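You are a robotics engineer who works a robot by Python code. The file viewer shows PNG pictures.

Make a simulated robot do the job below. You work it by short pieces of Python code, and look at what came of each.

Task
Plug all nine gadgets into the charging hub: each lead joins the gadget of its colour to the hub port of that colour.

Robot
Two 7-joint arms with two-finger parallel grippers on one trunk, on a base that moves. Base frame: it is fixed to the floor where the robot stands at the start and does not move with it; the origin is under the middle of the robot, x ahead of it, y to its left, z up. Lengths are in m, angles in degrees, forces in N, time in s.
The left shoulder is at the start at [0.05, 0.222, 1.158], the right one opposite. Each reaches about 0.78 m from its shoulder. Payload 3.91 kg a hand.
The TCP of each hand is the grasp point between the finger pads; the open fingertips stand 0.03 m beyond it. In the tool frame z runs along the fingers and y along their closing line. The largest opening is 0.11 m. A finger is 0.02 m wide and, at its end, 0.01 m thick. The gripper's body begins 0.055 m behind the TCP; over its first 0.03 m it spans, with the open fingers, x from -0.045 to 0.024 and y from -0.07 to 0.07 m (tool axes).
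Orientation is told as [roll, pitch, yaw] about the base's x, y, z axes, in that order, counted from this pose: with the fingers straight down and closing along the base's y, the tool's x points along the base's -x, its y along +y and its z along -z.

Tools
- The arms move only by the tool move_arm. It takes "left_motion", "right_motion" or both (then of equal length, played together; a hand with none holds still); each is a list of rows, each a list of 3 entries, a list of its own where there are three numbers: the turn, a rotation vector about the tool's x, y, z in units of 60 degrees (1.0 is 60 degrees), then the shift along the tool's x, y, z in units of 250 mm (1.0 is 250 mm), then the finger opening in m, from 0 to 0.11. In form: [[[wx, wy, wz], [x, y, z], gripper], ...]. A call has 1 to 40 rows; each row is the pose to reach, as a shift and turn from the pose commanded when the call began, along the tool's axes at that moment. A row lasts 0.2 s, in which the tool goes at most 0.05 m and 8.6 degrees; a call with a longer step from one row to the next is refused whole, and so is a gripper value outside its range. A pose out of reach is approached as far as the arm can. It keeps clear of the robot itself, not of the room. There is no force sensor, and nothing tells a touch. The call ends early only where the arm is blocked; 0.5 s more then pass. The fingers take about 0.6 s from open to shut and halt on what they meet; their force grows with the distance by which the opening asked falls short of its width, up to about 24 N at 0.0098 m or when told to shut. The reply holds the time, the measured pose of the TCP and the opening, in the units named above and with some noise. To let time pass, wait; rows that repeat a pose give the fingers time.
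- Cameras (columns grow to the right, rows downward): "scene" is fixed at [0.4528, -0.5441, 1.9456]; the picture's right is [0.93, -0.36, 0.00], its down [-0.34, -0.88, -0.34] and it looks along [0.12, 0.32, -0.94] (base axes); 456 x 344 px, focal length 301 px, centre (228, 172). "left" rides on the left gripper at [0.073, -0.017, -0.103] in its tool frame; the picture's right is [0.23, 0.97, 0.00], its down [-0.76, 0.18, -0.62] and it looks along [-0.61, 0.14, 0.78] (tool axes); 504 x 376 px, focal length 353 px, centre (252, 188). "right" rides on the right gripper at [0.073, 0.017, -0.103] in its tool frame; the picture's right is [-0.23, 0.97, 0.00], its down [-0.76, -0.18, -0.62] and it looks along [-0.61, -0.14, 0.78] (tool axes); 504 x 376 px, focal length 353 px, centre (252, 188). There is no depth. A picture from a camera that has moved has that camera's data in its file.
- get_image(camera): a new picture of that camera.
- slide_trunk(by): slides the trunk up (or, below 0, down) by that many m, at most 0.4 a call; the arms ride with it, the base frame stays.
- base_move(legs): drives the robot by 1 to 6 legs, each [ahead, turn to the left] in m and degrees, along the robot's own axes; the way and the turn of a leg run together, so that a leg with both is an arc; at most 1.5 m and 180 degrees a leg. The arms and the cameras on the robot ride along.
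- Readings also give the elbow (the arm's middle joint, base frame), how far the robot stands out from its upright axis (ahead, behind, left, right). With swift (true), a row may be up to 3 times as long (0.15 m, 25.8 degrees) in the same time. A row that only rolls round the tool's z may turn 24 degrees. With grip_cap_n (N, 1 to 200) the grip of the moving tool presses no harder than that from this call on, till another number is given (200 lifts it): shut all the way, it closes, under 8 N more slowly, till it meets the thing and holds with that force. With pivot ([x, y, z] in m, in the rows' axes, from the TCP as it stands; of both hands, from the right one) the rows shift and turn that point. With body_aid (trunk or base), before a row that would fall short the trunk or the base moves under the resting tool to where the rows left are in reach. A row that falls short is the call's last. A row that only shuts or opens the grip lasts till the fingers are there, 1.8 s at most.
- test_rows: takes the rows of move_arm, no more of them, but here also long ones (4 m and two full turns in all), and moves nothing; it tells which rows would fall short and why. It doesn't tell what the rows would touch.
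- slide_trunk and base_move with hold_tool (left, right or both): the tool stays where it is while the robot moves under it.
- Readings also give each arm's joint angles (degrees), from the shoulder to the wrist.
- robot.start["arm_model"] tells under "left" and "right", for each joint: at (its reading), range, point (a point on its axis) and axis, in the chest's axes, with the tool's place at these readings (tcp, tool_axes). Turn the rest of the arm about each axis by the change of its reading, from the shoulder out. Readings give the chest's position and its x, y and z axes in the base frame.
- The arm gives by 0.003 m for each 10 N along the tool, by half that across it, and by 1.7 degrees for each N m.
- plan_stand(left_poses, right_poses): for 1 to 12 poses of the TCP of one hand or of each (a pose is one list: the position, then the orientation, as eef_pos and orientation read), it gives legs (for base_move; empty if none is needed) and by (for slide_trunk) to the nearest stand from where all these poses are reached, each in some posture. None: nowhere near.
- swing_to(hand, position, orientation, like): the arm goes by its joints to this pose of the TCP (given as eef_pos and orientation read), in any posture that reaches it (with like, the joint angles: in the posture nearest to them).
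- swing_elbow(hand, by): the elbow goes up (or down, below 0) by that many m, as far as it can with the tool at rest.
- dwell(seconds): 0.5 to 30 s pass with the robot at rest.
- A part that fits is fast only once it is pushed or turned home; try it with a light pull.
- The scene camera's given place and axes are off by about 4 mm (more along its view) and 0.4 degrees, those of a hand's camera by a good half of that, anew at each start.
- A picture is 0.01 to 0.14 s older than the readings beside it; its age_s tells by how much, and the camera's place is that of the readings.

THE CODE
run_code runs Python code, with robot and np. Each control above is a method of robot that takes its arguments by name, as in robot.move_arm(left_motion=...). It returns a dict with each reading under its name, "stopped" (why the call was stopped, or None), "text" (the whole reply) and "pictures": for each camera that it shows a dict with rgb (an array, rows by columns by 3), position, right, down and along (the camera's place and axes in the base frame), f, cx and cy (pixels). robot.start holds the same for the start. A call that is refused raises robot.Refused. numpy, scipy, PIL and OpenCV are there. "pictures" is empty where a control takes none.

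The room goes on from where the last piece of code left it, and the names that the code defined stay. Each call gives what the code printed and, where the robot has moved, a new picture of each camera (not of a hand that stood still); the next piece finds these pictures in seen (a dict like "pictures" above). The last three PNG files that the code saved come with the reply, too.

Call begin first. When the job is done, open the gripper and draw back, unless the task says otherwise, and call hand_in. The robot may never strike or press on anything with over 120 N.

Request:
begin()

```text
The code runs in /workdir/runs/start0.
time_s: 0.0
left_eef_pos: [0.4729, 0.1295, 1.162]
left_orientation: [-0.1, -0.1, 0.0]
left_finger_gap: 0.11
left_joint angles: [118.2, 27.9, -95.7, 80.0, -66.8, 101.6, -126.7]
left_elbow: [0.2933, 0.3451, 1.2815]
right_eef_pos: [0.2873, -0.1846, 1.1288]
right_orientation: [0.1, 0.0, -0.1]
right_finger_gap: 0.1101
right_joint angles: [-12.3, 138.9, 39.8, 129.1, -40.9, 74.2, -124.9]
right_elbow: [0.1179, -0.4081, 1.3831]
trunk travel left (down, up): [-0.4, 0.082]
robot x, y, heading: [-0.0017, 0.0005, 0.0]
stands out: [0.521, 0.293, 0.409, 0.48]
chest position: [-0.0012, 0.0005, 1.158]
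chest axes: [[1.0, 0.0, 0.0], [0.0, 1.0, 0.0], [0.0, 0.0, 1.0]]
at 0 s; pictures: scene, right, left
```

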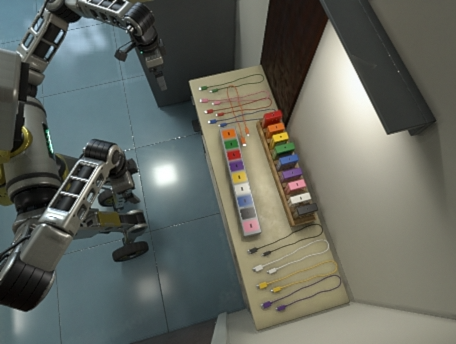

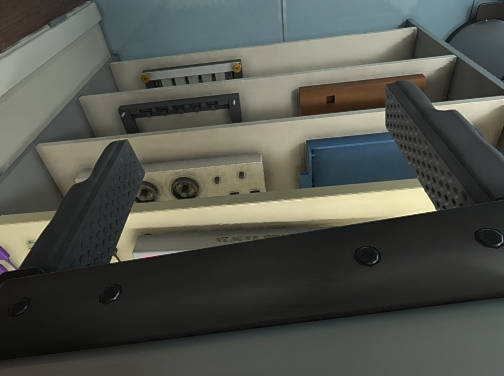

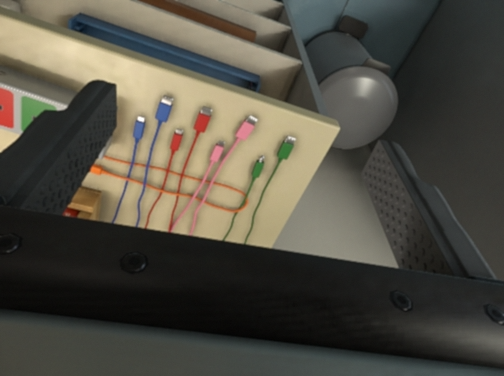

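```python
from PIL import Image
import cv2, json
print(robot.start.keys())
for k,v in robot.start.items():
    if k!='pictures': print(k, v)
P=robot.start['pictures']
for k,v in P.items():
    print(k,{a:b for a,b in v.items() if a!='rgb'})
im=Image.fromarray(P['scene']['rgb']).crop((170,50,370,344)).resize((1000,1470),Image.LANCZOS); im.save('s.png')
```

```text
dict_keys(['stopped', 'text', 'time_s', 'left_eef_pos', 'left_orientation', 'left_finger_gap', 'left_joint angles', 'left_elbow', 'right_eef_pos', 'right_orientation', 'right_finger_gap', 'right_joint angles', 'right_elbow', 'trunk travel left (down, up)', 'robot x, y, heading', 'stands out', 'chest position', 'chest axes', 'pictures', 'arm_model'])
stopped None
text time_s: 0.0
left_eef_pos: [0.4729, 0.1295, 1.162]
left_orientation: [-0.1, -0.1, 0.0]
left_finger_gap: 0.11
left_joint angles: [118.2, 27.9, -95.7, 80.0, -66.8, 101.6, -126.7]
left_elbow: [0.2933, 0.3451, 1.2815]
right_eef_pos: [0.2873, -0.1846, 1.1288]
right_orientation: [0.1, 0.0, -0.1]
right_finger_gap: 0.1101
right_joint angles: [-12.3, 138.9, 39.8, 129.1, -40.9, 74.2, -124.9]
right_elbow: [0.1179, -0.4081, 1.3831]
trunk travel left (down, up): [-0.4, 0.082]
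robot x, y, heading: [-0.0017, 0.0005, 0.0]
stands out: [0.521, 0.293, 0.409, 0.48]
chest position: [-0.0012, 0.0005, 1.158]
chest axes: [[1.0, 0.0, 0.0], [0.0, 1.0, 0.0], [0.0, 0.0, 1.0]]
time_s 0.0
left_eef_pos [0.4729, 0.1295, 1.162]
left_orientation [-0.1, -0.1, 0.0]
left_finger_gap 0.11
left_joint angles [118.2, 27.9, -95.7, 80.0, -66.8, 101.6, -126.7]
left_elbow [0.2933, 0.3451, 1.2815]
right_eef_pos [0.2873, -0.1846, 1.1288]
right_orientation [0.1, 0.0, -0.1]
right_finger_gap 0.1101
right_joint angles [-12.3, 138.9, 39.8, 129.1, -40.9, 74.2, -124.9]
right_elbow [0.1179, -0.4081, 1.3831]
trunk travel left (down, up) [-0.4, 0.082]
robot x, y, heading [-0.0017, 0.0005, 0.0]
stands out [0.521, 0.293, 0.409, 0.48]
chest position [-0.0012, 0.0005, 1.158]
chest axes [[1.0, 0.0, 0.0], [0.0, 1.0, 0.0], [0.0, 0.0, 1.0]]
arm_model {'left': {'at': [118.15, 27.88, -95.72, 80.03, -66.76, 101.61, -126.7], 'range': [[-66.0, 170.0], [-23.0, 147.0], [-147.0, 147.0], [2.0, 144.0], [-164.0, 164.0], [-115.0, 115.0], [-172.0, 172.0]], 'point': [[0.05, 0.1578, 0.0], [0.05, 0.2222, 0.0], [0.1196, 0.264, 0.0372], [0.2911, 0.3438, 0.1267], [0.3588, 0.2837, 0.1531], [0.4734, 0.1299, 0.1926], [0.4735, 0.1299, 0.1376]], 'axis': [[0.0, -1.0, 0.0], [-0.4718, 0.0, 0.8817], [-0.7794, -0.4676, -0.417], [0.4284, 0.0881, -0.8993], [-0.5852, 0.7853, -0.2018], [0.8017, 0.5978, 0.0015], [-0.0016, -0.0004, 1.0]], 'slides': [False, False, False, False, False, False, False], 'tcp': [0.4737, 0.13, 0.0026], 'tool_axes': [[-1.0, -0.0003, -0.0016], [-0.0003, 1.0, 0.0004], [0.0016, 0.0004, -1.0]]}, 'right': {'at': [-12.35, 138.86, 39.83, 129.06, -40.9, 74.18, -124.94], 'range': [[-66.0, 170.0], [-23.0, 147.0], [-147.0, 147.0], [2.0, 144.0], [-164.0, 164.0], [-115.0, 115.0], [-172.0, 172.0]], 'point': [[0.05, -0.1578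, 0.0], [0.05, -0.2222, 0.0], [0.0644, -0.281, 0.0657], [0.1147, -0.4084, 0.2239], [0.1786, -0.3398, 0.2134], [0.2865, -0.1852, 0.1603], [0.2865, -0.1852, 0.1053]], 'axis': [[0.0, -1.0, 0.0], [-0.9769, 0.0, 0.2139], [0.1611, -0.6579, 0.7357], [-0.5177, 0.5783, 0.6305], [0.551, 0.7892, -0.2714], [-0.8199, 0.5725, 0.0004], [0.0003, 0.0012, -1.0]], 'slides': [False, False, False, False, False, False, False], 'tcp': [0.2866, -0.185, -0.0297], 'tool_axes': [[-1.0, -0.0002, -0.0003], [-0.0002, 1.0, 0.0012], [0.0003, 0.0012, -1.0]]}}
scene {'position': array([ 0.4528, -0.5441,  1.9456]), 'right': array([ 0.9319, -0.3626,  0.    ]), 'down': array([-0.341 , -0.8764, -0.3399]), 'along': array([ 0.1233,  0.3168, -0.9405]), 'f': 300.8, 'cx': 228.0, 'cy': 172.0, 'age_s': 0.109}
right {'position': array([ 0.2142, -0.1691,  1.2305]), 'right': array([0.2282, 0.9736, 0.0016]), 'down': array([ 0.7618, -0.1796,  0.6224]), 'along': array([ 0.6063, -0.1408, -0.7826]), 'f': 352.9, 'cx': 252.0, 'cy': 188.0, 'age_s': 0.121}
left {'position': array([0.4004, 0.1123, 1.2637]), 'right': array([-0.2277,  0.9737,  0.0012]), 'down': array([0.7602, 0.177 , 0.6251]), 'along': array([ 0.6084,  0.1433, -0.7805]), 'f': 352.9, 'cx': 252.0, 'cy': 188.0, 'age_s': 0.125}
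at 0 s; pictures: s.png
```

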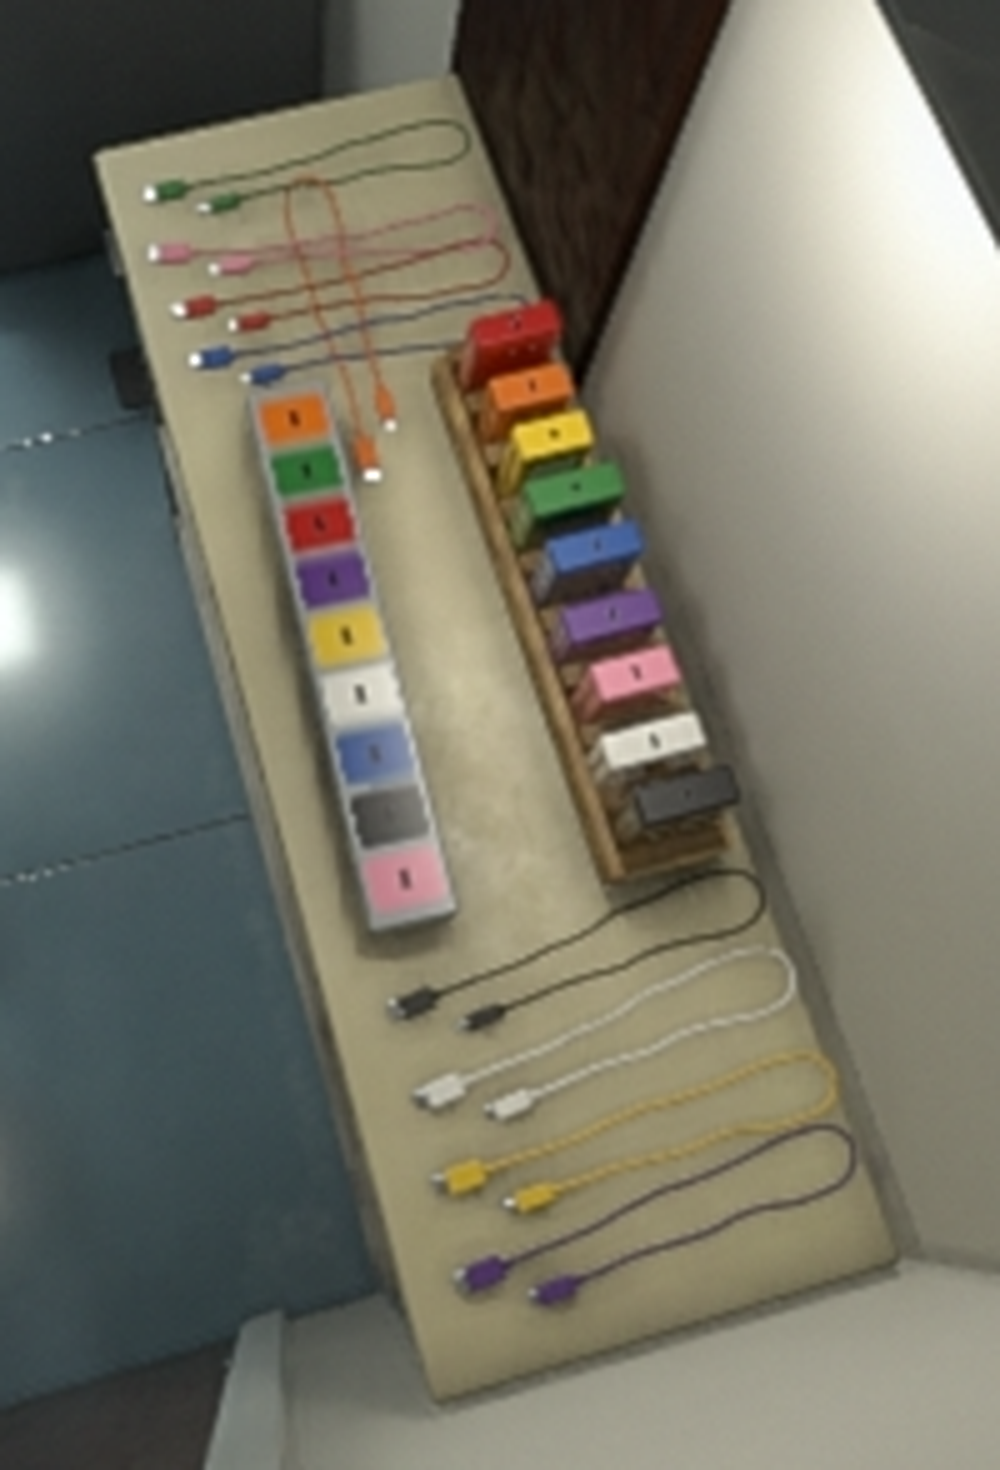

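```python
from scipy.spatial.transform import Rotation as Rot
import time
def ray(p,u,v):
    d=np.array(p['along'])+np.array(p['right'])*(u-p['cx'])/p['f']+np.array(p['down'])*(v-p['cy'])/p['f']
    return np.array(p['position']),d/np.linalg.norm(d)
def tri(*obs):
    A=np.zeros((3,3));b=np.zeros(3);rs=[]
    for p,u,v in obs:
        o,d=ray(p,u,v);M=np.eye(3)-np.outer(d,d);A+=M;b+=M@o;rs.append((o,M))
    x=np.linalg.solve(A,b)
    return x,[float(np.linalg.norm(M@(x-o))) for o,M in rs]
def onz(p,u,v,z):
    o,d=ray(p,u,v);return o+d*(z-o[2])/d[2]
def proj(p,x):
    d=np.array(x)-p['position'];z=d@p['along']
    return np.array([p['cx']+p['f']*(d@p['right'])/z,p['cy']+p['f']*(d@p['down'])/z])
np.set_printoptions(precision=4,suppress=True,linewidth=160)
S0=P['scene'];L0=P['left']
sc=lambda a,b:(170+a/5,50+b/5)
print(tri((S0,*sc(95,155)),(L0,339,127)))
print(tri((S0,*sc(150,192)),(L0,291,140)))
print(tri((S0,*sc(197,358)),(L0,167,100)))
print(tri((S0,*sc(155,252)),(L0,251,120)))
```

```text
(array([0.5903, 0.2714, 0.8609]), [0.0010829453366196055, 0.0010829453366197161])
(array([0.6214, 0.2165, 0.8637]), [0.0008925716854432567, 0.0008925716854432422])
(array([0.6042, 0.0537, 0.8596]), [0.0005378059702823148, 0.0005378059702822436])
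(array([0.6055, 0.1593, 0.8629]), [0.0006912175108120405, 0.0006912175108118452])
at 0 s; pictures: none, as the robot has not moved
```

```python
for n,(a,b),z in [('c1',(95,155),.86),('c2',(455,75),.86),('c3',(897,1265),.86),('c4',(437,1400),.86),
 ('hub orange',(295,418),.89),('hub pink',(405,880),.89),('g red',(515,323),.95),('g black',(688,793),.95),
 ('blackA',(415,1000),.865),('blackC',(485,1018),.865),('whA',(440,1090),.865),('purA',(482,1273),.865),('purC',(555,1290),.865),('orA',(367,455),.865),('orC',(387,405),.865),('loop',(850,1150),.86),
 ('rack1',(610,880),.86),('rack2',(730,860),.86),('rack3',(435,372),.89),('hubf',(372,932),.86),('hubf2',(455,915),.86)]:
    print(n,onz(S0,*sc(a,b),z))
Image.fromarray(S0['rgb']).resize((1368,1032),Image.LANCZOS).save('s.png')
Image.fromarray(L0['rgb']).resize((1512,1128),Image.LANCZOS).save('l.png')
```

```text
c1 [0.5897 0.271  0.86  ]
c2 [0.9122 0.2358 0.86  ]
c3 [ 0.8028 -0.7548  0.86  ]
c4 [ 0.487  -0.7177  0.86  ]
hub orange [ 0.6528 -0.0411  0.89  ]
hub pink [ 0.5933 -0.4052  0.89  ]
g red [ 0.8255 -0.0554  0.95  ]
g black [ 0.7858 -0.4283  0.95  ]
blackA [ 0.5708 -0.4817  0.865 ]
blackC [ 0.6115 -0.5106  0.865 ]
whA [ 0.5635 -0.5431  0.865 ]
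purA [ 0.5439 -0.6589  0.865 ]
purC [ 0.5845 -0.6857  0.865 ]
orA [ 0.6988 -0.0804  0.865 ]
orC [ 0.7306 -0.0451  0.865 ]
loop [ 0.8082 -0.6799  0.86  ]
rack1 [ 0.735  -0.4549  0.86  ]
rack2 [ 0.8222 -0.4733  0.86  ]
rack3 [ 0.7708 -0.0435  0.89  ]
hubf [ 0.5611 -0.4269  0.86  ]
hubf2 [ 0.621  -0.4373  0.86  ]
at 0 s; pictures: s.png, l.png
```

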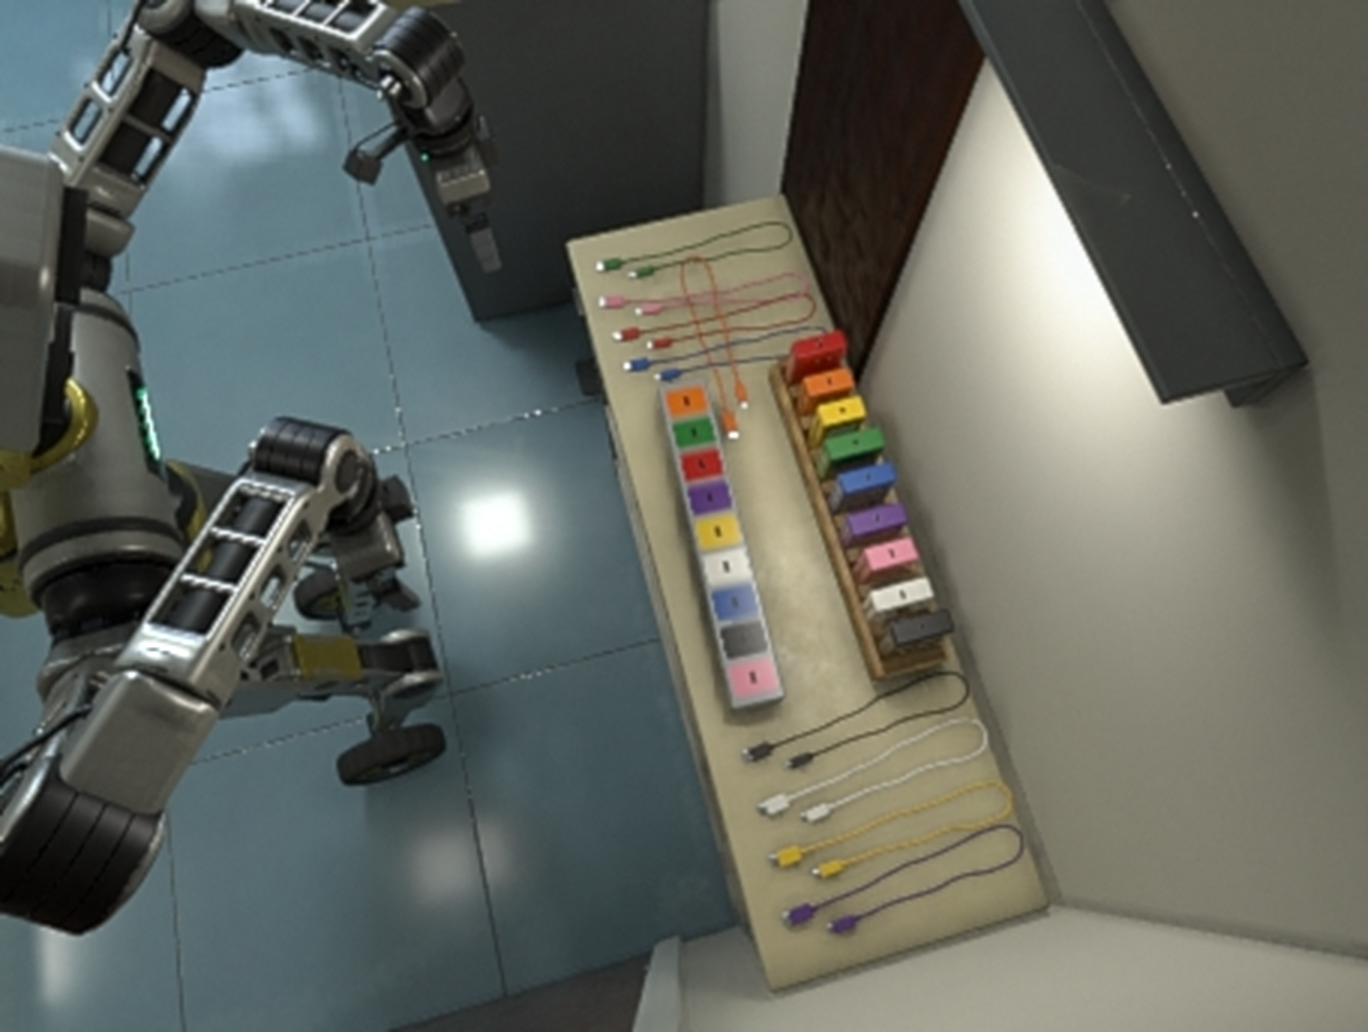

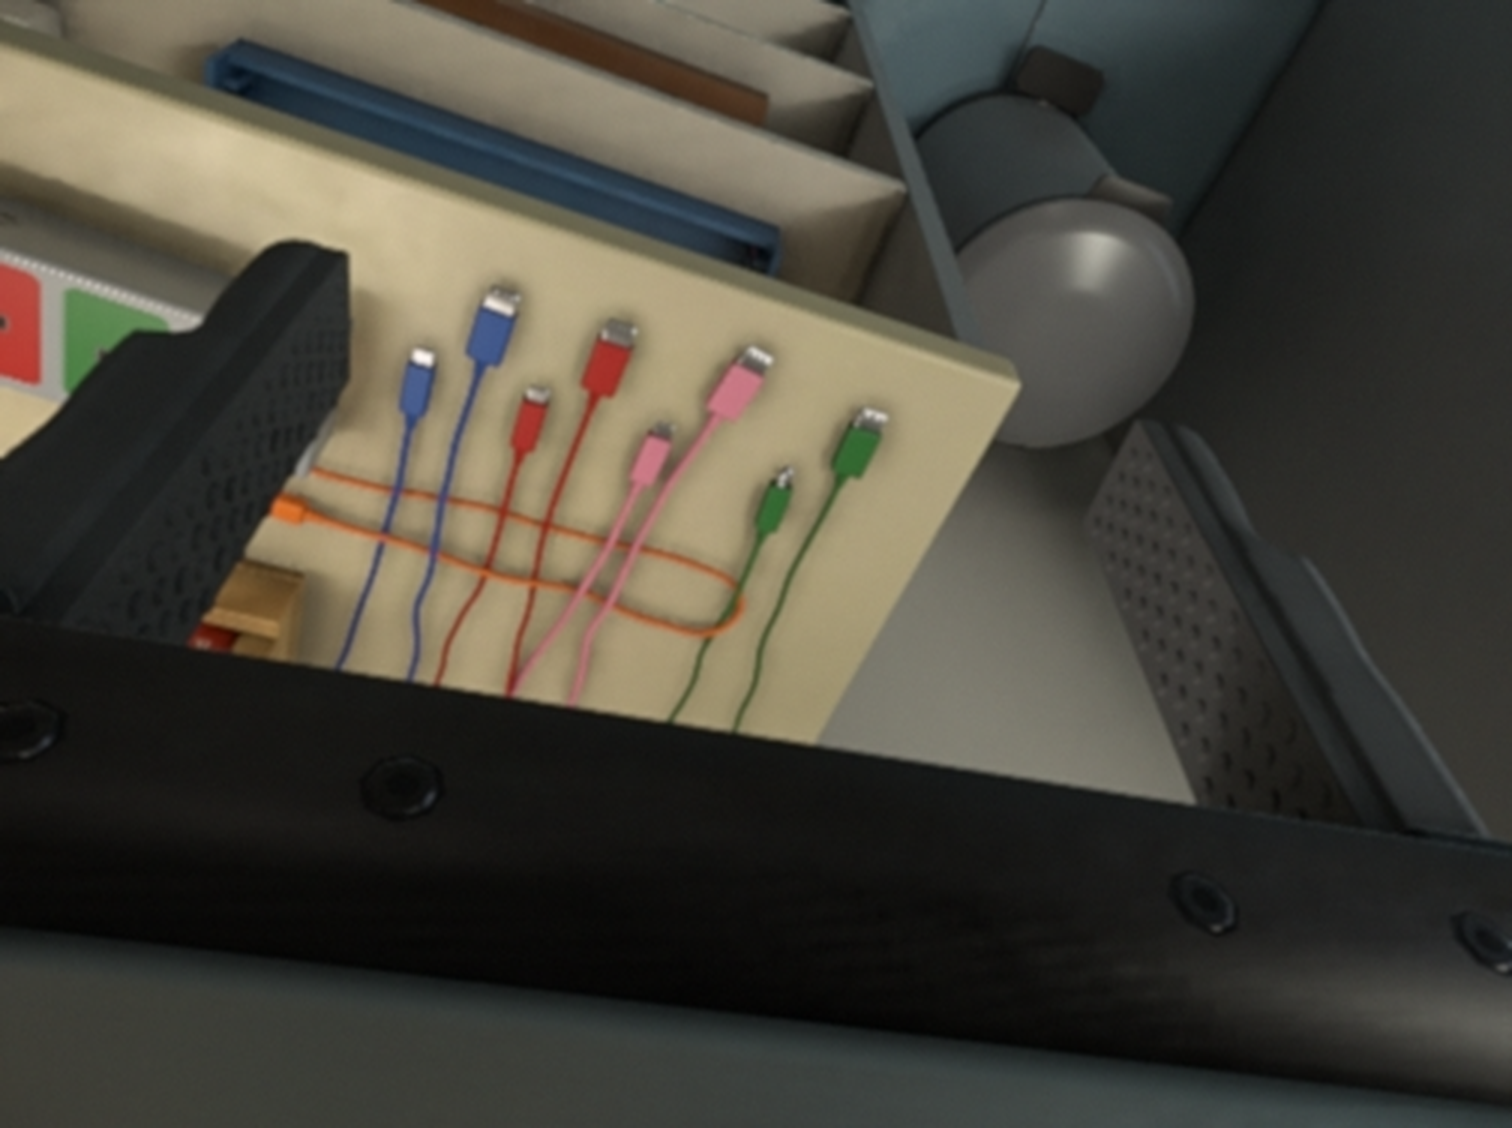

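```python
R0=np.diag([-1.,1,-1])
def Rof(o): return Rot.from_euler('xyz',o,degrees=True).as_matrix()@R0
def oof(R): return Rot.from_matrix(R@R0).as_euler('xyz',degrees=True)
ST={'last':robot.start}
CMD={h:[np.array(robot.start[h+'_eef_pos']),Rof(robot.start[h+'_orientation']),0.11] for h in('left','right')}
def meas(h,r=None):
    r=r or ST['last']; return np.array(r[h+'_eef_pos']),Rof(r[h+'_orientation'])
def sync(h=None):
    for k in ([h] if h else ['left','right']):
        CMD[k][0],CMD[k][1]=meas(k)
def path(h,wps,step=0.04,astep=7.5):
    p,R,g=CMD[h]; out=[]
    for w in wps:
        p1=p if w[0] is None else np.array(w[0],float)
        R1=R if len(w)<2 or w[1] is None else (Rof(w[1]) if np.ndim(w[1])==1 else w[1])
        g1=g if len(w)<3 or w[2] is None else w[2]
        rv=Rot.from_matrix(R.T@R1).as_rotvec()
        n=max(1,int(np.ceil(max(np.linalg.norm(p1-p)/step,np.degrees(np.linalg.norm(rv))/astep)-1e-9)))
        for i in range(1,n+1):
            out.append((p+(p1-p)*i/n,R@Rot.from_rotvec(rv*i/n).as_matrix(),g1))
        p,R,g=p1,R1,g1
    return out
def torows(h,ps):
    p,R,g=CMD[h]
    return [[(np.degrees(Rot.from_matrix(R.T@b).as_rotvec())/60).tolist(),(R.T@(a-p)/0.25).tolist(),float(c)] for a,b,c in ps]
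def show(r=None):
    r=r or ST['last']
    for h in('left','right'):
        print(h,r[h+'_eef_pos'],r[h+'_orientation'],r[h+'_finger_gap'],r[h+'_joint angles'],'elb',r[h+'_elbow'])
    print('t',r['time_s'],'base',r['robot x, y, heading'],'chest',r['chest position'],'out',r['stands out'])
def mv(left=None,right=None,step=0.04,astep=7.5,**kw):
    ps={h:path(h,w,step,astep) for h,w in(('left',left),('right',right)) if w is not None}
    n=max(len(v) for v in ps.values())
    for h in ps: ps[h]+= [ps[h][-1]]*(n-len(ps[h]))
    for i in range(0,n,40):
        r=robot.move_arm(**{h+'_motion':torows(h,v[i:i+40]) for h,v in ps.items()},**kw)
        ST['last']=r
        for h,v in ps.items(): CMD[h]=list(v[i:i+40][-1])
        if r['stopped']:
            print('STOPPED',r['stopped']); print(r['text'])
            for h in ps: sync(h)
            raise RuntimeError('stopped')
    return r
def test(h,wps):
    r=robot.test_rows(**{h+'_motion':torows(h,path(h,wps,0.1,20))}); return r['text']
def img(c):
    r=robot.get_image(camera=c); return r['pictures'][c]
def save(p,name,box=None,s=2,flip=False):
    im=Image.fromarray(p['rgb'])
    if box: im=im.crop(box)
    im=im.resize((int(im.width*s),int(im.height*s)),Image.BICUBIC)
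    if flip: im=im.rotate(180)
    im.save(name)
print(test('right',[([0.42,-0.3,1.2],[0,-70,-25])]))
print(test('left',[([0.5,0.1,1.25],[0,-75,0])]))
```

```text
every row is in reach
every row is in reach
at 0 s; pictures: scene
```

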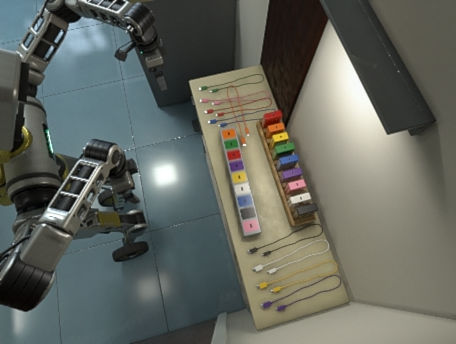

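```python
r=mv(left=[([0.5,0.1,1.25],[0,-75,-15])],right=[([0.42,-0.3,1.2],[0,-50,-45])])
show()
print(r['pictures'].keys())
A1=img('left');A2=img('right')
save(A1,'l.png',flip=True);save(A2,'r.png',flip=True)
```

```text
left [0.501, 0.1007, 1.2476] [0.1, -74.8, -15.2] 0.11 [121.0, 46.1, -94.3, 122.6, -133.4, 63.7, -102.1] elb [0.2413, 0.4234, 1.2704]
right [0.4196, -0.3001, 1.2002] [-0.2, -50.1, -44.7] 0.1101 [-17.5, 137.1, 41.4, 123.2, -94.1, 88.0, -75.9] elb [0.1312, -0.4166, 1.3708]
t 2.7 base [-0.0017, 0.0005, 0.0] chest [-0.0012, 0.0005, 1.1579] out [0.548, 0.293, 0.483, 0.487]
dict_keys([])
at 3 s; pictures: scene, right, left, l.png, r.png
```

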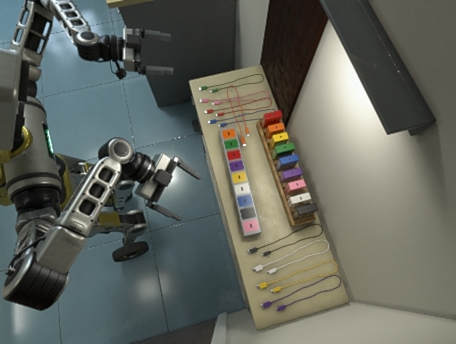

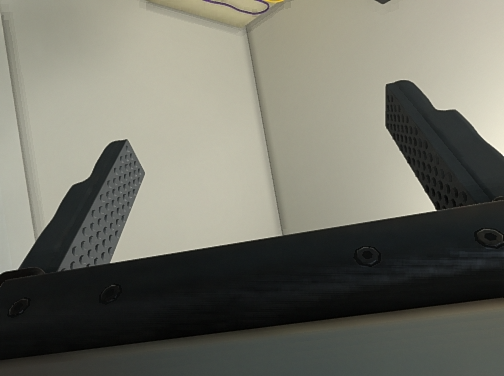

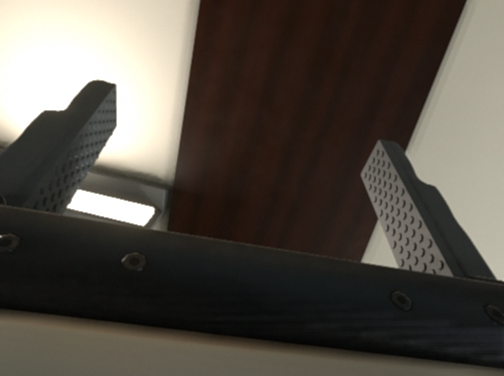

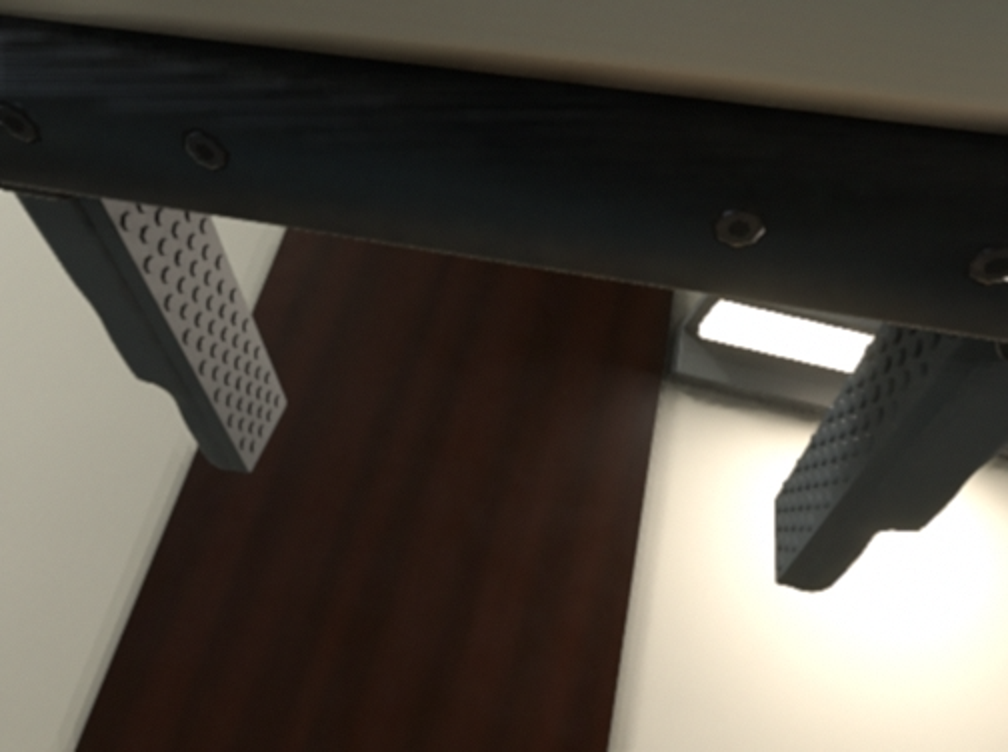

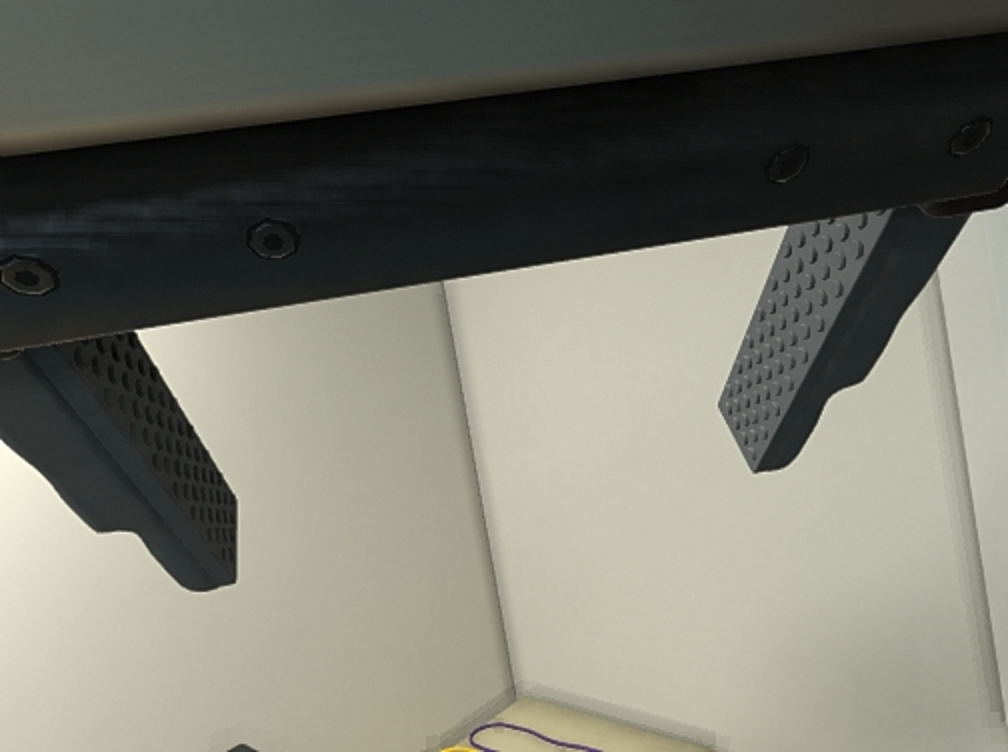

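```python
TH=np.radians(-6.2)
ex=np.array([np.cos(TH),np.sin(TH),0]);ey=np.array([-np.sin(TH),np.cos(TH),0]);ez=np.array([0,0,1.])
def onplane(p,u,v,p0,n):
    o,d=ray(p,u,v);return o+d*((np.array(p0)-o)@n)/(d@n)
print('lamp',onplane(A1,168,188,[0.915,0.236,0],ex))
print('corner',onz(A2,246,27,0.86), 'frame',onplane(A2,20,150,[0.487,-0.72,0],ey))
print('lamp front', [onz(S0,a/3,b/3,1.48) for a,b in[(1165,402),(1305,365),(965,0)]])
AM=robot.start['arm_model']
def fk(h,q,full=False):
    m=AM[h];R=np.eye(3);t=np.zeros(3);pts=[];axs=[]
    for i in range(7):
        a=np.array(m['axis'][i]);a/=np.linalg.norm(a);p=np.array(m['point'][i])
        pts.append(R@p+t);axs.append(R@a)
        Ri=Rot.from_rotvec(a*np.radians(q[i]-m['at'][i])).as_matrix()
        t=R@(p-Ri@p)+t;R=R@Ri
    pos=R@np.array(m['tcp'])+t;Rt=R@np.array(m['tool_axes']).T
    return (pos,Rt,np.array(pts),np.array(axs)) if full else (pos,Rt)
r=ST['last']
for h in('left','right'):
    p,R=fk(h,r[h+'_joint angles']);print(p+r['chest position'],oof(R))
    pts=fk(h,r[h+'_joint angles'],1)[2];print(np.linalg.norm(pts[3]-pts[1]),np.linalg.norm(pts[5]-pts[3]))
def ps(l=None,rr=None):
    kw={}
    if l: kw['left_poses']=l
    if rr: kw['right_poses']=rr
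    return robot.plan_stand(**kw)['text']
print(ps(rr=[[0.56,-0.66,0.89,0,45,-6],[0.6,-0.5,0.89,0,45,-6],[0.59,-0.4,0.94,0,-45,-6],[0.78,-0.42,1.0,0,-45,-6],[0.82,-0.1,1.0,0,-45,-6]]))
print(ps(l=[[0.64,0.21,0.89,0,45,-6],[0.66,0.02,0.89,0,45,-6],[0.59,-0.4,0.94,0,-45,-6],[0.82,-0.1,1.0,0,-45,-6]]))
```

```text
lamp [ 0.8814 -0.0731  1.4531]
corner [ 0.7998 -0.7326  0.86  ] frame [ 0.383  -0.7087  1.0977]
lamp front [array([ 0.7968, -0.4226,  1.48  ]), array([ 0.8858, -0.4314,  1.48  ]), array([ 0.8325, -0.1042,  1.48  ])]
[0.4996 0.1006 1.2491] [  0.3428 -74.9723 -15.4744]
0.29827608511112536 0.2886698190697861
[ 0.4178 -0.2997  1.201 ] [ -0.2597 -50.1141 -44.641 ]
0.29830806638981294 0.2887492240169761
legs: [[0.0, -33.7], [0.2704, 0.0], [0.0, 63.7]]
by: -0.3
legs: [[0.0, -33.7], [0.2704, 0.0], [0.0, 18.7]]
by: -0.1
at 3 s; pictures: scene
```

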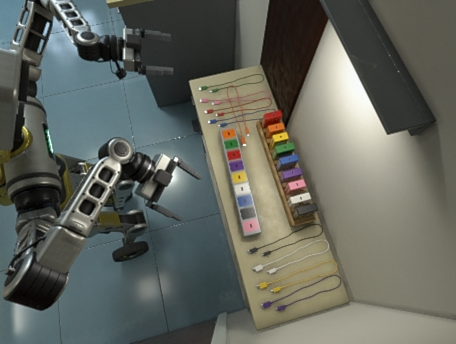

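```python
RT=Rot.from_euler('z',TH).as_matrix()
def W(X,Y,z): return RT@np.array([X,Y,z])
def T(p): return RT.T@np.array(p)
def sols(h,p,R):
    # p,R in chest frame; scan J-space solutions by least squares from random starts
    rng=np.array(AM[h]['range']);out=[]
    rs=np.random.RandomState(0)
    for k in range(25):
        q=rs.uniform(rng[:,0]*.8,rng[:,1]*.8)
        for it in range(60):
            pos,Rt,pts,axs=fk(h,q,True)
            e=np.r_[p-pos,0.3*Rot.from_matrix(R@Rt.T).as_rotvec()]
            if np.linalg.norm(e)<3e-4: out.append((q.copy(),pts[3]));break
            J=np.r_[np.cross(axs,pos-pts).T,0.3*axs.T]
            dq=J.T@np.linalg.solve(J@J.T+1e-4*np.eye(6),e)
            dq*=min(1,0.5/np.abs(dq).max())
            q=np.clip(q+np.degrees(dq),rng[:,0],rng[:,1])
    return out
def marg(h,q):
    rng=np.array(AM[h]['range']);return np.min(np.minimum(q-rng[:,0],rng[:,1]-q))
def chk(h,base,pT,o):
    b=np.array(base);s=sols(h,np.array(pT)-b,Rof(o))
    if not s: return 'none'
    q,e=max(s,key=lambda a:marg(h,a[0]));return f'n={len(s)} m={marg(h,q):.0f} q={np.round(q)} elb={np.round(e+b,2)}'
t0=time.time()
for cz in(1.24,1.16,1.05):
  base=[0.23,-0.13,cz];print(base)
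  for nm,h,p,o in[('purC','right',[.67,-.615,.89],[0,40,0]),('blkC','right',[.68,-.44,.89],[0,40,0]),('grnC','left',[.66,.25,.89],[0,40,0]),('bluC','left',[.66,.09,.89],[0,40,0]),
     ('hubpink','right',[.62,-.34,.94],[0,-45,0]),('hubor','right',[.64,.03,.94],[0,-45,0]),('gblk','right',[.81,-.34,1.0],[0,-45,0]),('gred','right',[.81,.03,1.0],[0,-45,0])]:
    print(nm,chk(h,base,p,o))
print(time.time()-t0)
```

```text
[0.23, -0.13, 1.24]
purC none
blkC n=9 m=14 q=[  74.   -9.  107.   38. -115. -101.  -28.] elb=[ 0.56 -0.33  1.15]
grnC n=6 m=15 q=[  72.   -3.  102.   40. -113. -100.  -36.] elb=[0.56 0.1  1.14]
bluC n=4 m=16 q=[  75.   25. -107.   53.  -69.   99. -154.] elb=[0.55 0.2  1.16]
hubpink n=12 m=10 q=[ 15.  56. -50. 134.   5. -74.  67.] elb=[ 0.34 -0.59  1.07]
hubor n=6 m=9 q=[ 51. -14. -87.  80.   5. -95.  88.] elb=[ 0.5  -0.26  1.06]
gblk n=16 m=45 q=[  83.   46. -101.   99.   38.  -55.   74.] elb=[ 0.5  -0.55  1.21]
gred n=2 m=1 q=[  79.  -22.  -97.   43. -140.   66. -100.] elb=[ 0.54 -0.22  1.18]
[0.23, -0.13, 1.16]
purC none
blkC n=6 m=7 q=[  80.  -16.   98.   52. -113. -108.  -38.] elb=[ 0.57 -0.29  1.11]
grnC n=8 m=9 q=[  78.   -9.   95.   54. -113. -106.  -46.] elb=[0.57 0.06 1.1 ]
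bluC n=5 m=10 q=[  84.   30. -105.   64.  -65.  105. -147.] elb=[0.54 0.23 1.13]
hubpink n=15 m=1 q=[  29.   59.  -48.  143. -160.   85. -113.] elb=[ 0.37 -0.6   1.02]
hubor n=4 m=5 q=[  91.  -18. -107.   87. -132.   88.  -68.] elb=[ 0.56 -0.24  1.16]
gblk n=18 m=40 q=[ 65.  45. -62. 103.  40. -75.  52.] elb=[ 0.49 -0.55  1.07]
gred n=4 m=3 q=[  90.  -20.  -97.   48. -129.   71. -102.] elb=[ 0.55 -0.23  1.16]
[0.23, -0.13, 1.05]
purC n=1 m=0 q=[102.  20. 147.  30.   7. 108. 145.] elb=[ 0.55 -0.46  1.09]
blkC n=2 m=0 q=[113.  -6. 147.  59.  20. 100. 156.] elb=[ 0.56 -0.33  1.15]
grnC n=4 m=0 q=[114.   2. 147.  60.  12.  96. 150.] elb=[0.56 0.11 1.16]
bluC n=2 m=1 q=[  96.   33. -104.   70.  -58.  114. -141.] elb=[0.54 0.24 1.07]
hubpink none
hubor n=1 m=7 q=[ 107.  -16.  -98.   89. -116.   90.  -72.] elb=[ 0.55 -0.25  1.13]
gblk n=20 m=38 q=[  92.   47.  -76.  101. -122.   77. -126.] elb=[ 0.5  -0.56  1.06]
gred n=1 m=2 q=[ 106.  -21.  -97.   45. -113.   74. -109.] elb=[ 0.54 -0.22  1.12]
22.819042682647705
at 3 s; pictures: none, as the robot has not moved
```

```python
print(onz(S0,445/3,740/3,0.08),onz(S0,440/3,660/3,0.2),onz(S0,478/3,320/3,0.0))
r=mv(left=[([0.36,0.15,1.18],[0,0,0])],right=[([0.36,-0.2,1.18],[0,0,0])])
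show()
```

```text
[ 0.0739 -0.1886  0.08  ] [ 0.1315 -0.0615  0.2   ] [0.4183 0.7802 0.    ]
left [0.3605, 0.1493, 1.1793] [0.2, 0.0, 0.0] 0.11 [125.8, 41.0, -92.2, 106.5, -57.8, 102.5, -111.6] elb [0.2408, 0.4016, 1.2993]
right [0.3585, -0.1994, 1.1798] [0.0, 0.1, 0.0] 0.1101 [-29.6, 136.0, 56.6, 108.4, -48.1, 91.4, -128.0] elb [0.1716, -0.4166, 1.3491]
t 5.4 base [-0.0017, 0.0005, 0.0] chest [0.0001, -0.0006, 1.1589] out [0.407, 0.293, 0.462, 0.489]
at 5 s; pictures: scene, right, left
```

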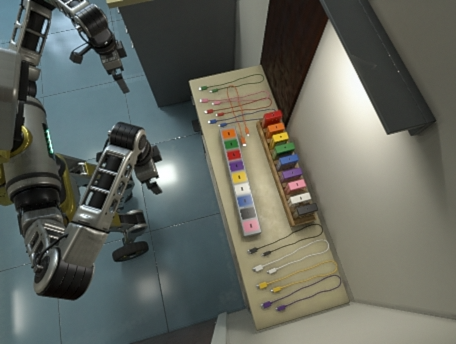

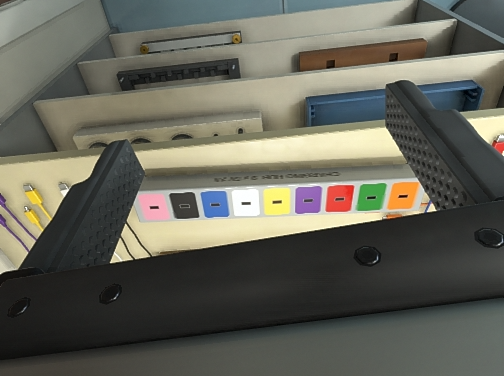

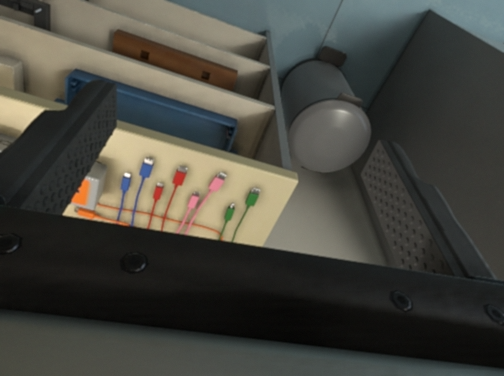

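```python
def bm(legs,**kw):
    r=robot.base_move(legs=legs,**kw);ST['last']=r
    if r['stopped']: print('STOPPED',r['stopped'])
    sync();return r
def goto(X,Y,hd,**kw):
    x,y,h=ST['last']['robot x, y, heading'];t=W(X,Y,0);d=t[:2]-[x,y];hd=hd+np.degrees(TH)
    L=np.linalg.norm(d);wrap=lambda a:(a+180)%360-180
    if L<0.015: return bm([[0,wrap(hd-h)]],**kw)
    a=np.degrees(np.arctan2(d[1],d[0]))
    if abs(wrap(a-h))>90: a=wrap(a+180);L=-L
    return bm([[0,wrap(a-h)],[float(L),0],[0,wrap(hd-a)]],**kw)
r=goto(0.26,-0.08,0);print(r['text'])
```

```text
time_s: 9.8
left_eef_pos: [0.6257, 0.0074, 1.1789]
left_orientation: [0.4, -0.2, -5.8]
left_finger_gap: 0.11
left_joint angles: [125.7, 41.0, -92.1, 106.4, -57.9, 102.5, -111.7]
left_elbow: [0.5321, 0.2703, 1.2972]
right_eef_pos: [0.59, -0.339, 1.179]
right_orientation: [-0.1, 0.1, -5.6]
right_finger_gap: 0.1101
right_joint angles: [-29.5, 136.0, 56.6, 108.4, -48.1, 91.4, -128.0]
right_elbow: [0.3818, -0.5369, 1.3518]
trunk travel left (down, up): [-0.401, 0.081]
robot x, y, heading: [0.2496, -0.1069, -5.6]
stands out: [0.407, 0.293, 0.462, 0.489]
chest position: [0.2513, -0.1063, 1.1599]
chest axes: [[0.9953, -0.097, -0.0001], [0.097, 0.9953, -0.0002], [0.0001, 0.0002, 1.0]]
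at 10 s; pictures: scene, right, left
```

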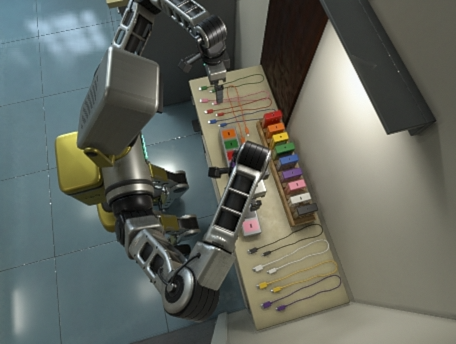

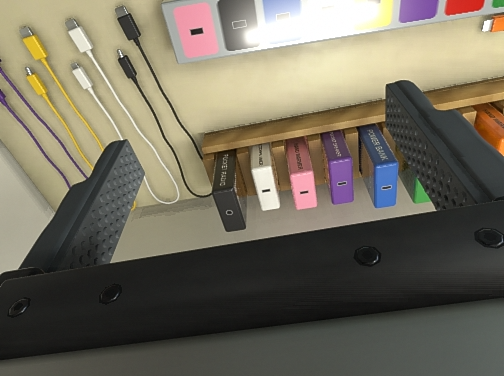

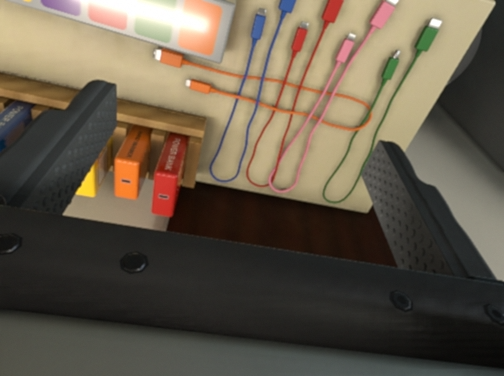

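```python
def O(pitch,yaw=0,roll=0): return Rof([roll,pitch,yaw+np.degrees(TH)])
r=mv(left=[(W(0.68,0.15,1.0),O(20))],right=[(W(0.62,-0.27,1.0),O(20))])
show()
t0=time.time()
rs=[robot.get_image(camera='right') for i in range(8)]
print(time.time()-t0, rs[0].keys())
print(np.array([np.r_[a['pictures']['right']['position'],a['pictures']['right']['along']] for a in rs]))
print(rs[0]['text']);print(CMD['right'][0])
B1=rs[0]['pictures']['right'];B2=img('left')
save(B1,'r.png',(0,0,504,260),3);save(B2,'l.png',(0,0,504,260),3)
```

```text
left [0.6899, 0.0765, 0.9978] [-0.1, 20.3, -6.1] 0.11 [101.6, 44.4, -103.5, 92.0, -67.3, 98.6, -133.9] elb [0.563, 0.2836, 1.199]
right [0.584, -0.3338, 1.0011] [0.3, 19.9, -5.8] 0.1101 [-52.9, 140.7, 46.3, 109.5, -50.9, 77.8, -130.8] elb [0.4601, -0.5306, 1.2936]
t 11.6 base [0.2496, -0.1069, -5.5] chest [0.2511, -0.1065, 1.1599] out [0.542, 0.293, 0.485, 0.473]
4.054765462875366 dict_keys(['stopped', 'text', 'taken', 'pictures'])
[[ 0.5533 -0.3139  1.1226  0.289  -0.1691 -0.9423]
 [ 0.5533 -0.3139  1.1226  0.289  -0.1691 -0.9423]
 [ 0.5533 -0.3139  1.1226  0.289  -0.1691 -0.9423]
 [ 0.5533 -0.3139  1.1226  0.289  -0.1691 -0.9423]
 [ 0.5533 -0.3139  1.1226  0.289  -0.1691 -0.9423]
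 [ 0.5533 -0.3139  1.1226  0.289  -0.1691 -0.9423]
 [ 0.5533 -0.3139  1.1226  0.289  -0.1691 -0.9423]
 [ 0.5533 -0.3139  1.1226  0.289  -0.1691 -0.9423]]
taken
[ 0.5872 -0.3354  1.    ]
at 12 s; pictures: scene, right, left, r.png, l.png
```

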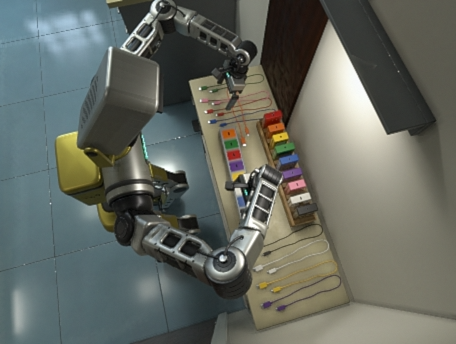

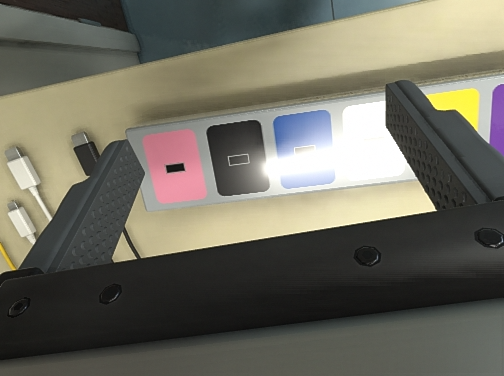

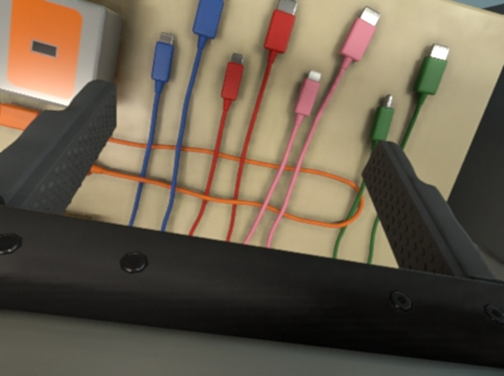

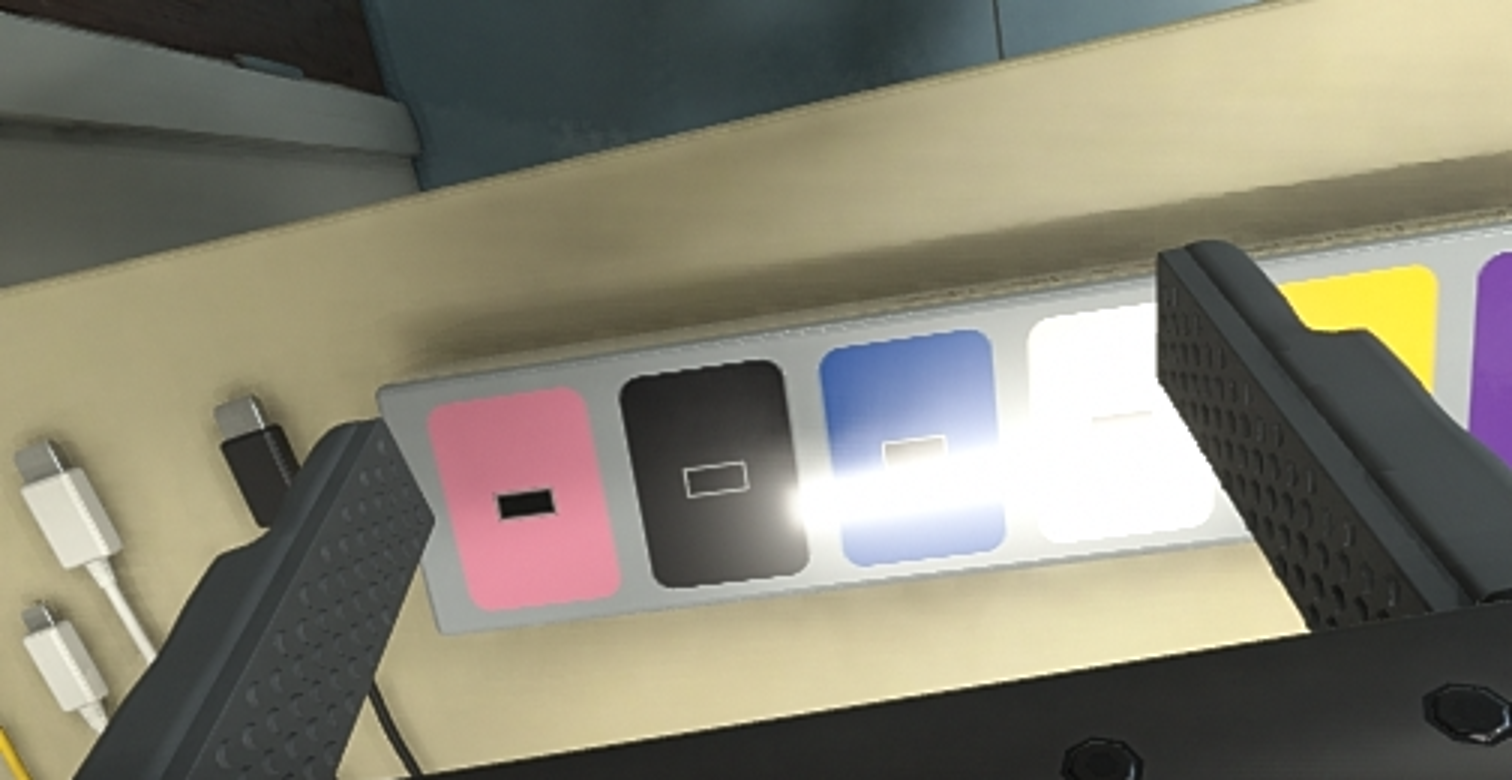

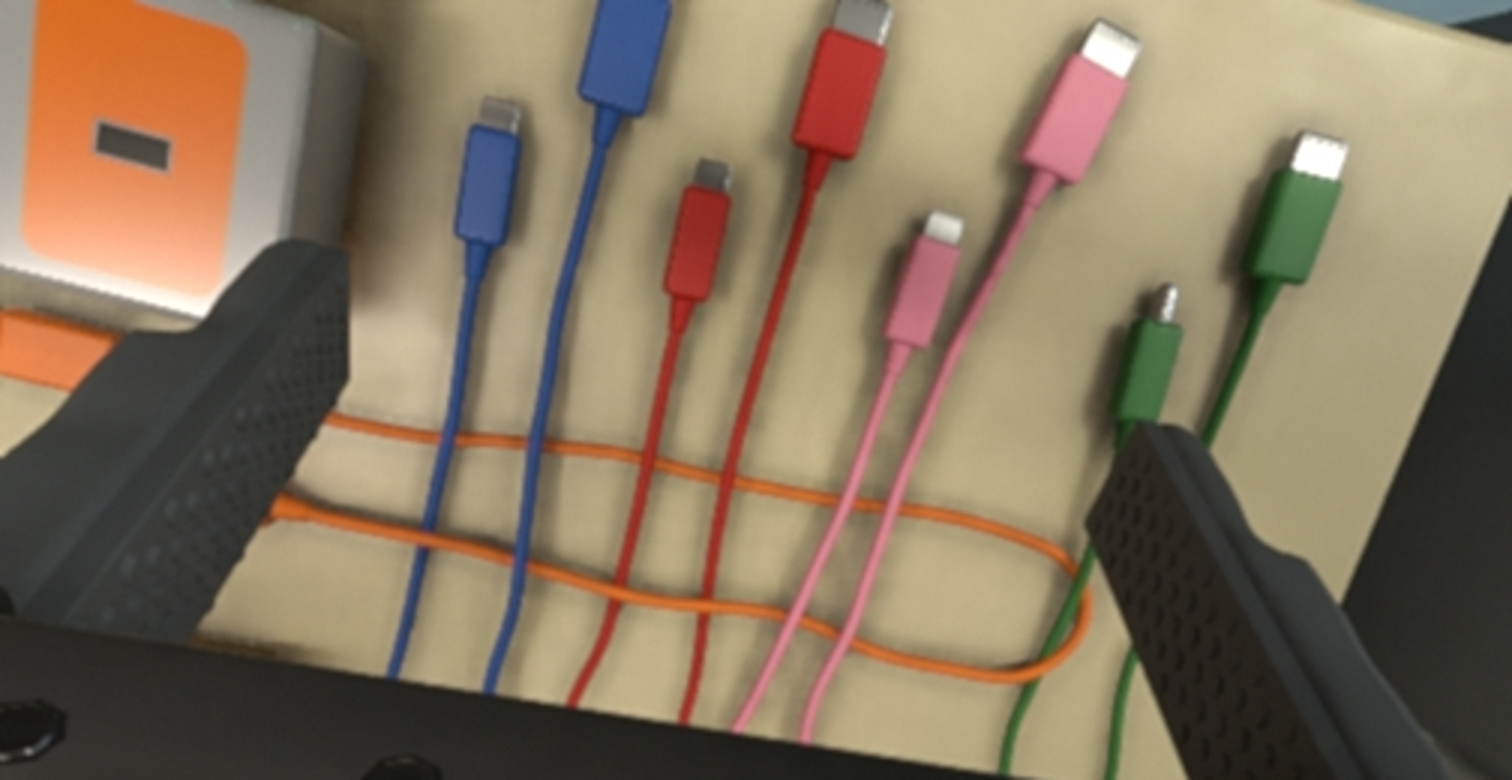

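```python
def dw(s=0.5):
    r=robot.dwell(seconds=s);ST['last']=r;return r
t0=time.time();D=[];E=[]
for i in range(12):
    r=dw();p,R=meas('right');D.append(np.r_[p,r['right_orientation'],r['right_finger_gap'],r['right_joint angles']])
    if i<4:
        c=img('right');E.append(np.r_[R.T@(c['position']-p),R.T@c['along'],R.T@c['right'],c['position']])
D=np.array(D);print(D);print(D.mean(0),D.std(0));print(np.array(E));print(time.time()-t0)
```

```text
[[   0.5842   -0.3338    1.0013    0.3      19.9      -5.8       0.1101  -52.8     140.7      46.3     109.5     -50.9      77.8    -130.7   ]
 [   0.5842   -0.3338    1.0013    0.3      19.9      -5.8       0.1101  -52.8     140.6      46.3     109.5     -50.9      77.8    -130.7   ]
 [   0.5842   -0.3338    1.0013    0.3      19.9      -5.8       0.1101  -52.8     140.6      46.3     109.5     -50.9      77.8    -130.7   ]
 [   0.5842   -0.3338    1.0013    0.3      19.9      -5.8       0.1101  -52.9     140.7      46.3     109.5     -50.9      77.8    -130.7   ]
 [   0.5842   -0.3338    1.0013    0.3      19.9      -5.8       0.1101  -52.9     140.7      46.3     109.5     -50.9      77.8    -130.7   ]
 [   0.5842   -0.3338    1.0013    0.3      19.9      -5.8       0.1101  -52.8     140.7      46.3     109.5     -50.9      77.8    -130.7   ]
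 [   0.5842   -0.3338    1.0013    0.3      19.9      -5.8       0.1101  -52.9     140.7      46.3     109.5     -50.9      77.8    -130.7   ]
 [   0.5842   -0.3338    1.0013    0.3      19.9      -5.8       0.1101  -52.8     140.7      46.3     109.5     -50.9      77.8    -130.7   ]
 [   0.5842   -0.3338    1.0013    0.3      19.9      -5.8       0.1101  -52.9     140.7      46.3     109.5     -50.9      77.8    -130.7   ]
 [   0.5842   -0.3338    1.0013    0.3      19.9      -5.8       0.1101  -52.9     140.7      46.3     109.5     -50.9      77.8    -130.7   ]
 [   0.5842   -0.3338    1.0013    0.3      19.9      -5.8       0.1101  -52.9     140.7      46.3     109.5     -50.9      77.8    -130.7   ]
 [   0.5842   -0.3338    1.0013    0.3      19.9      -5.8       0.1101  -52.9     140.7      46.3     109.5     -50.9      77.8    -130.7   ]]
[   0.5842   -0.3338    1.0013    0.3      19.9      -5.8       0.1101  -52.8583  140.6833   46.3     109.5     -50.9      77.8    -130.7   ] [0.     0.     0.     0.     0.     0.     0.     0.0493 0.0373 0.     0.     0.     0.     0.    ]
[[ 0.072   0.0173 -0.1029 -0.6076 -0.143   0.7814 -0.2273  0.9738  0.0014  0.5534 -0.3138  1.1227]
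 [ 0.0721  0.0172 -0.103  -0.6077 -0.143   0.7813 -0.2275  0.9737  0.0012  0.5534 -0.3139  1.1228]
 [ 0.0721  0.0172 -0.103  -0.6076 -0.143   0.7814 -0.2274  0.9737  0.0013  0.5534 -0.3139  1.1228]
 [ 0.072   0.0172 -0.1029 -0.6076 -0.143   0.7814 -0.2274  0.9738  0.0014  0.5534 -0.3139  1.1227]]
5.295556545257568
at 18 s; pictures: scene
```

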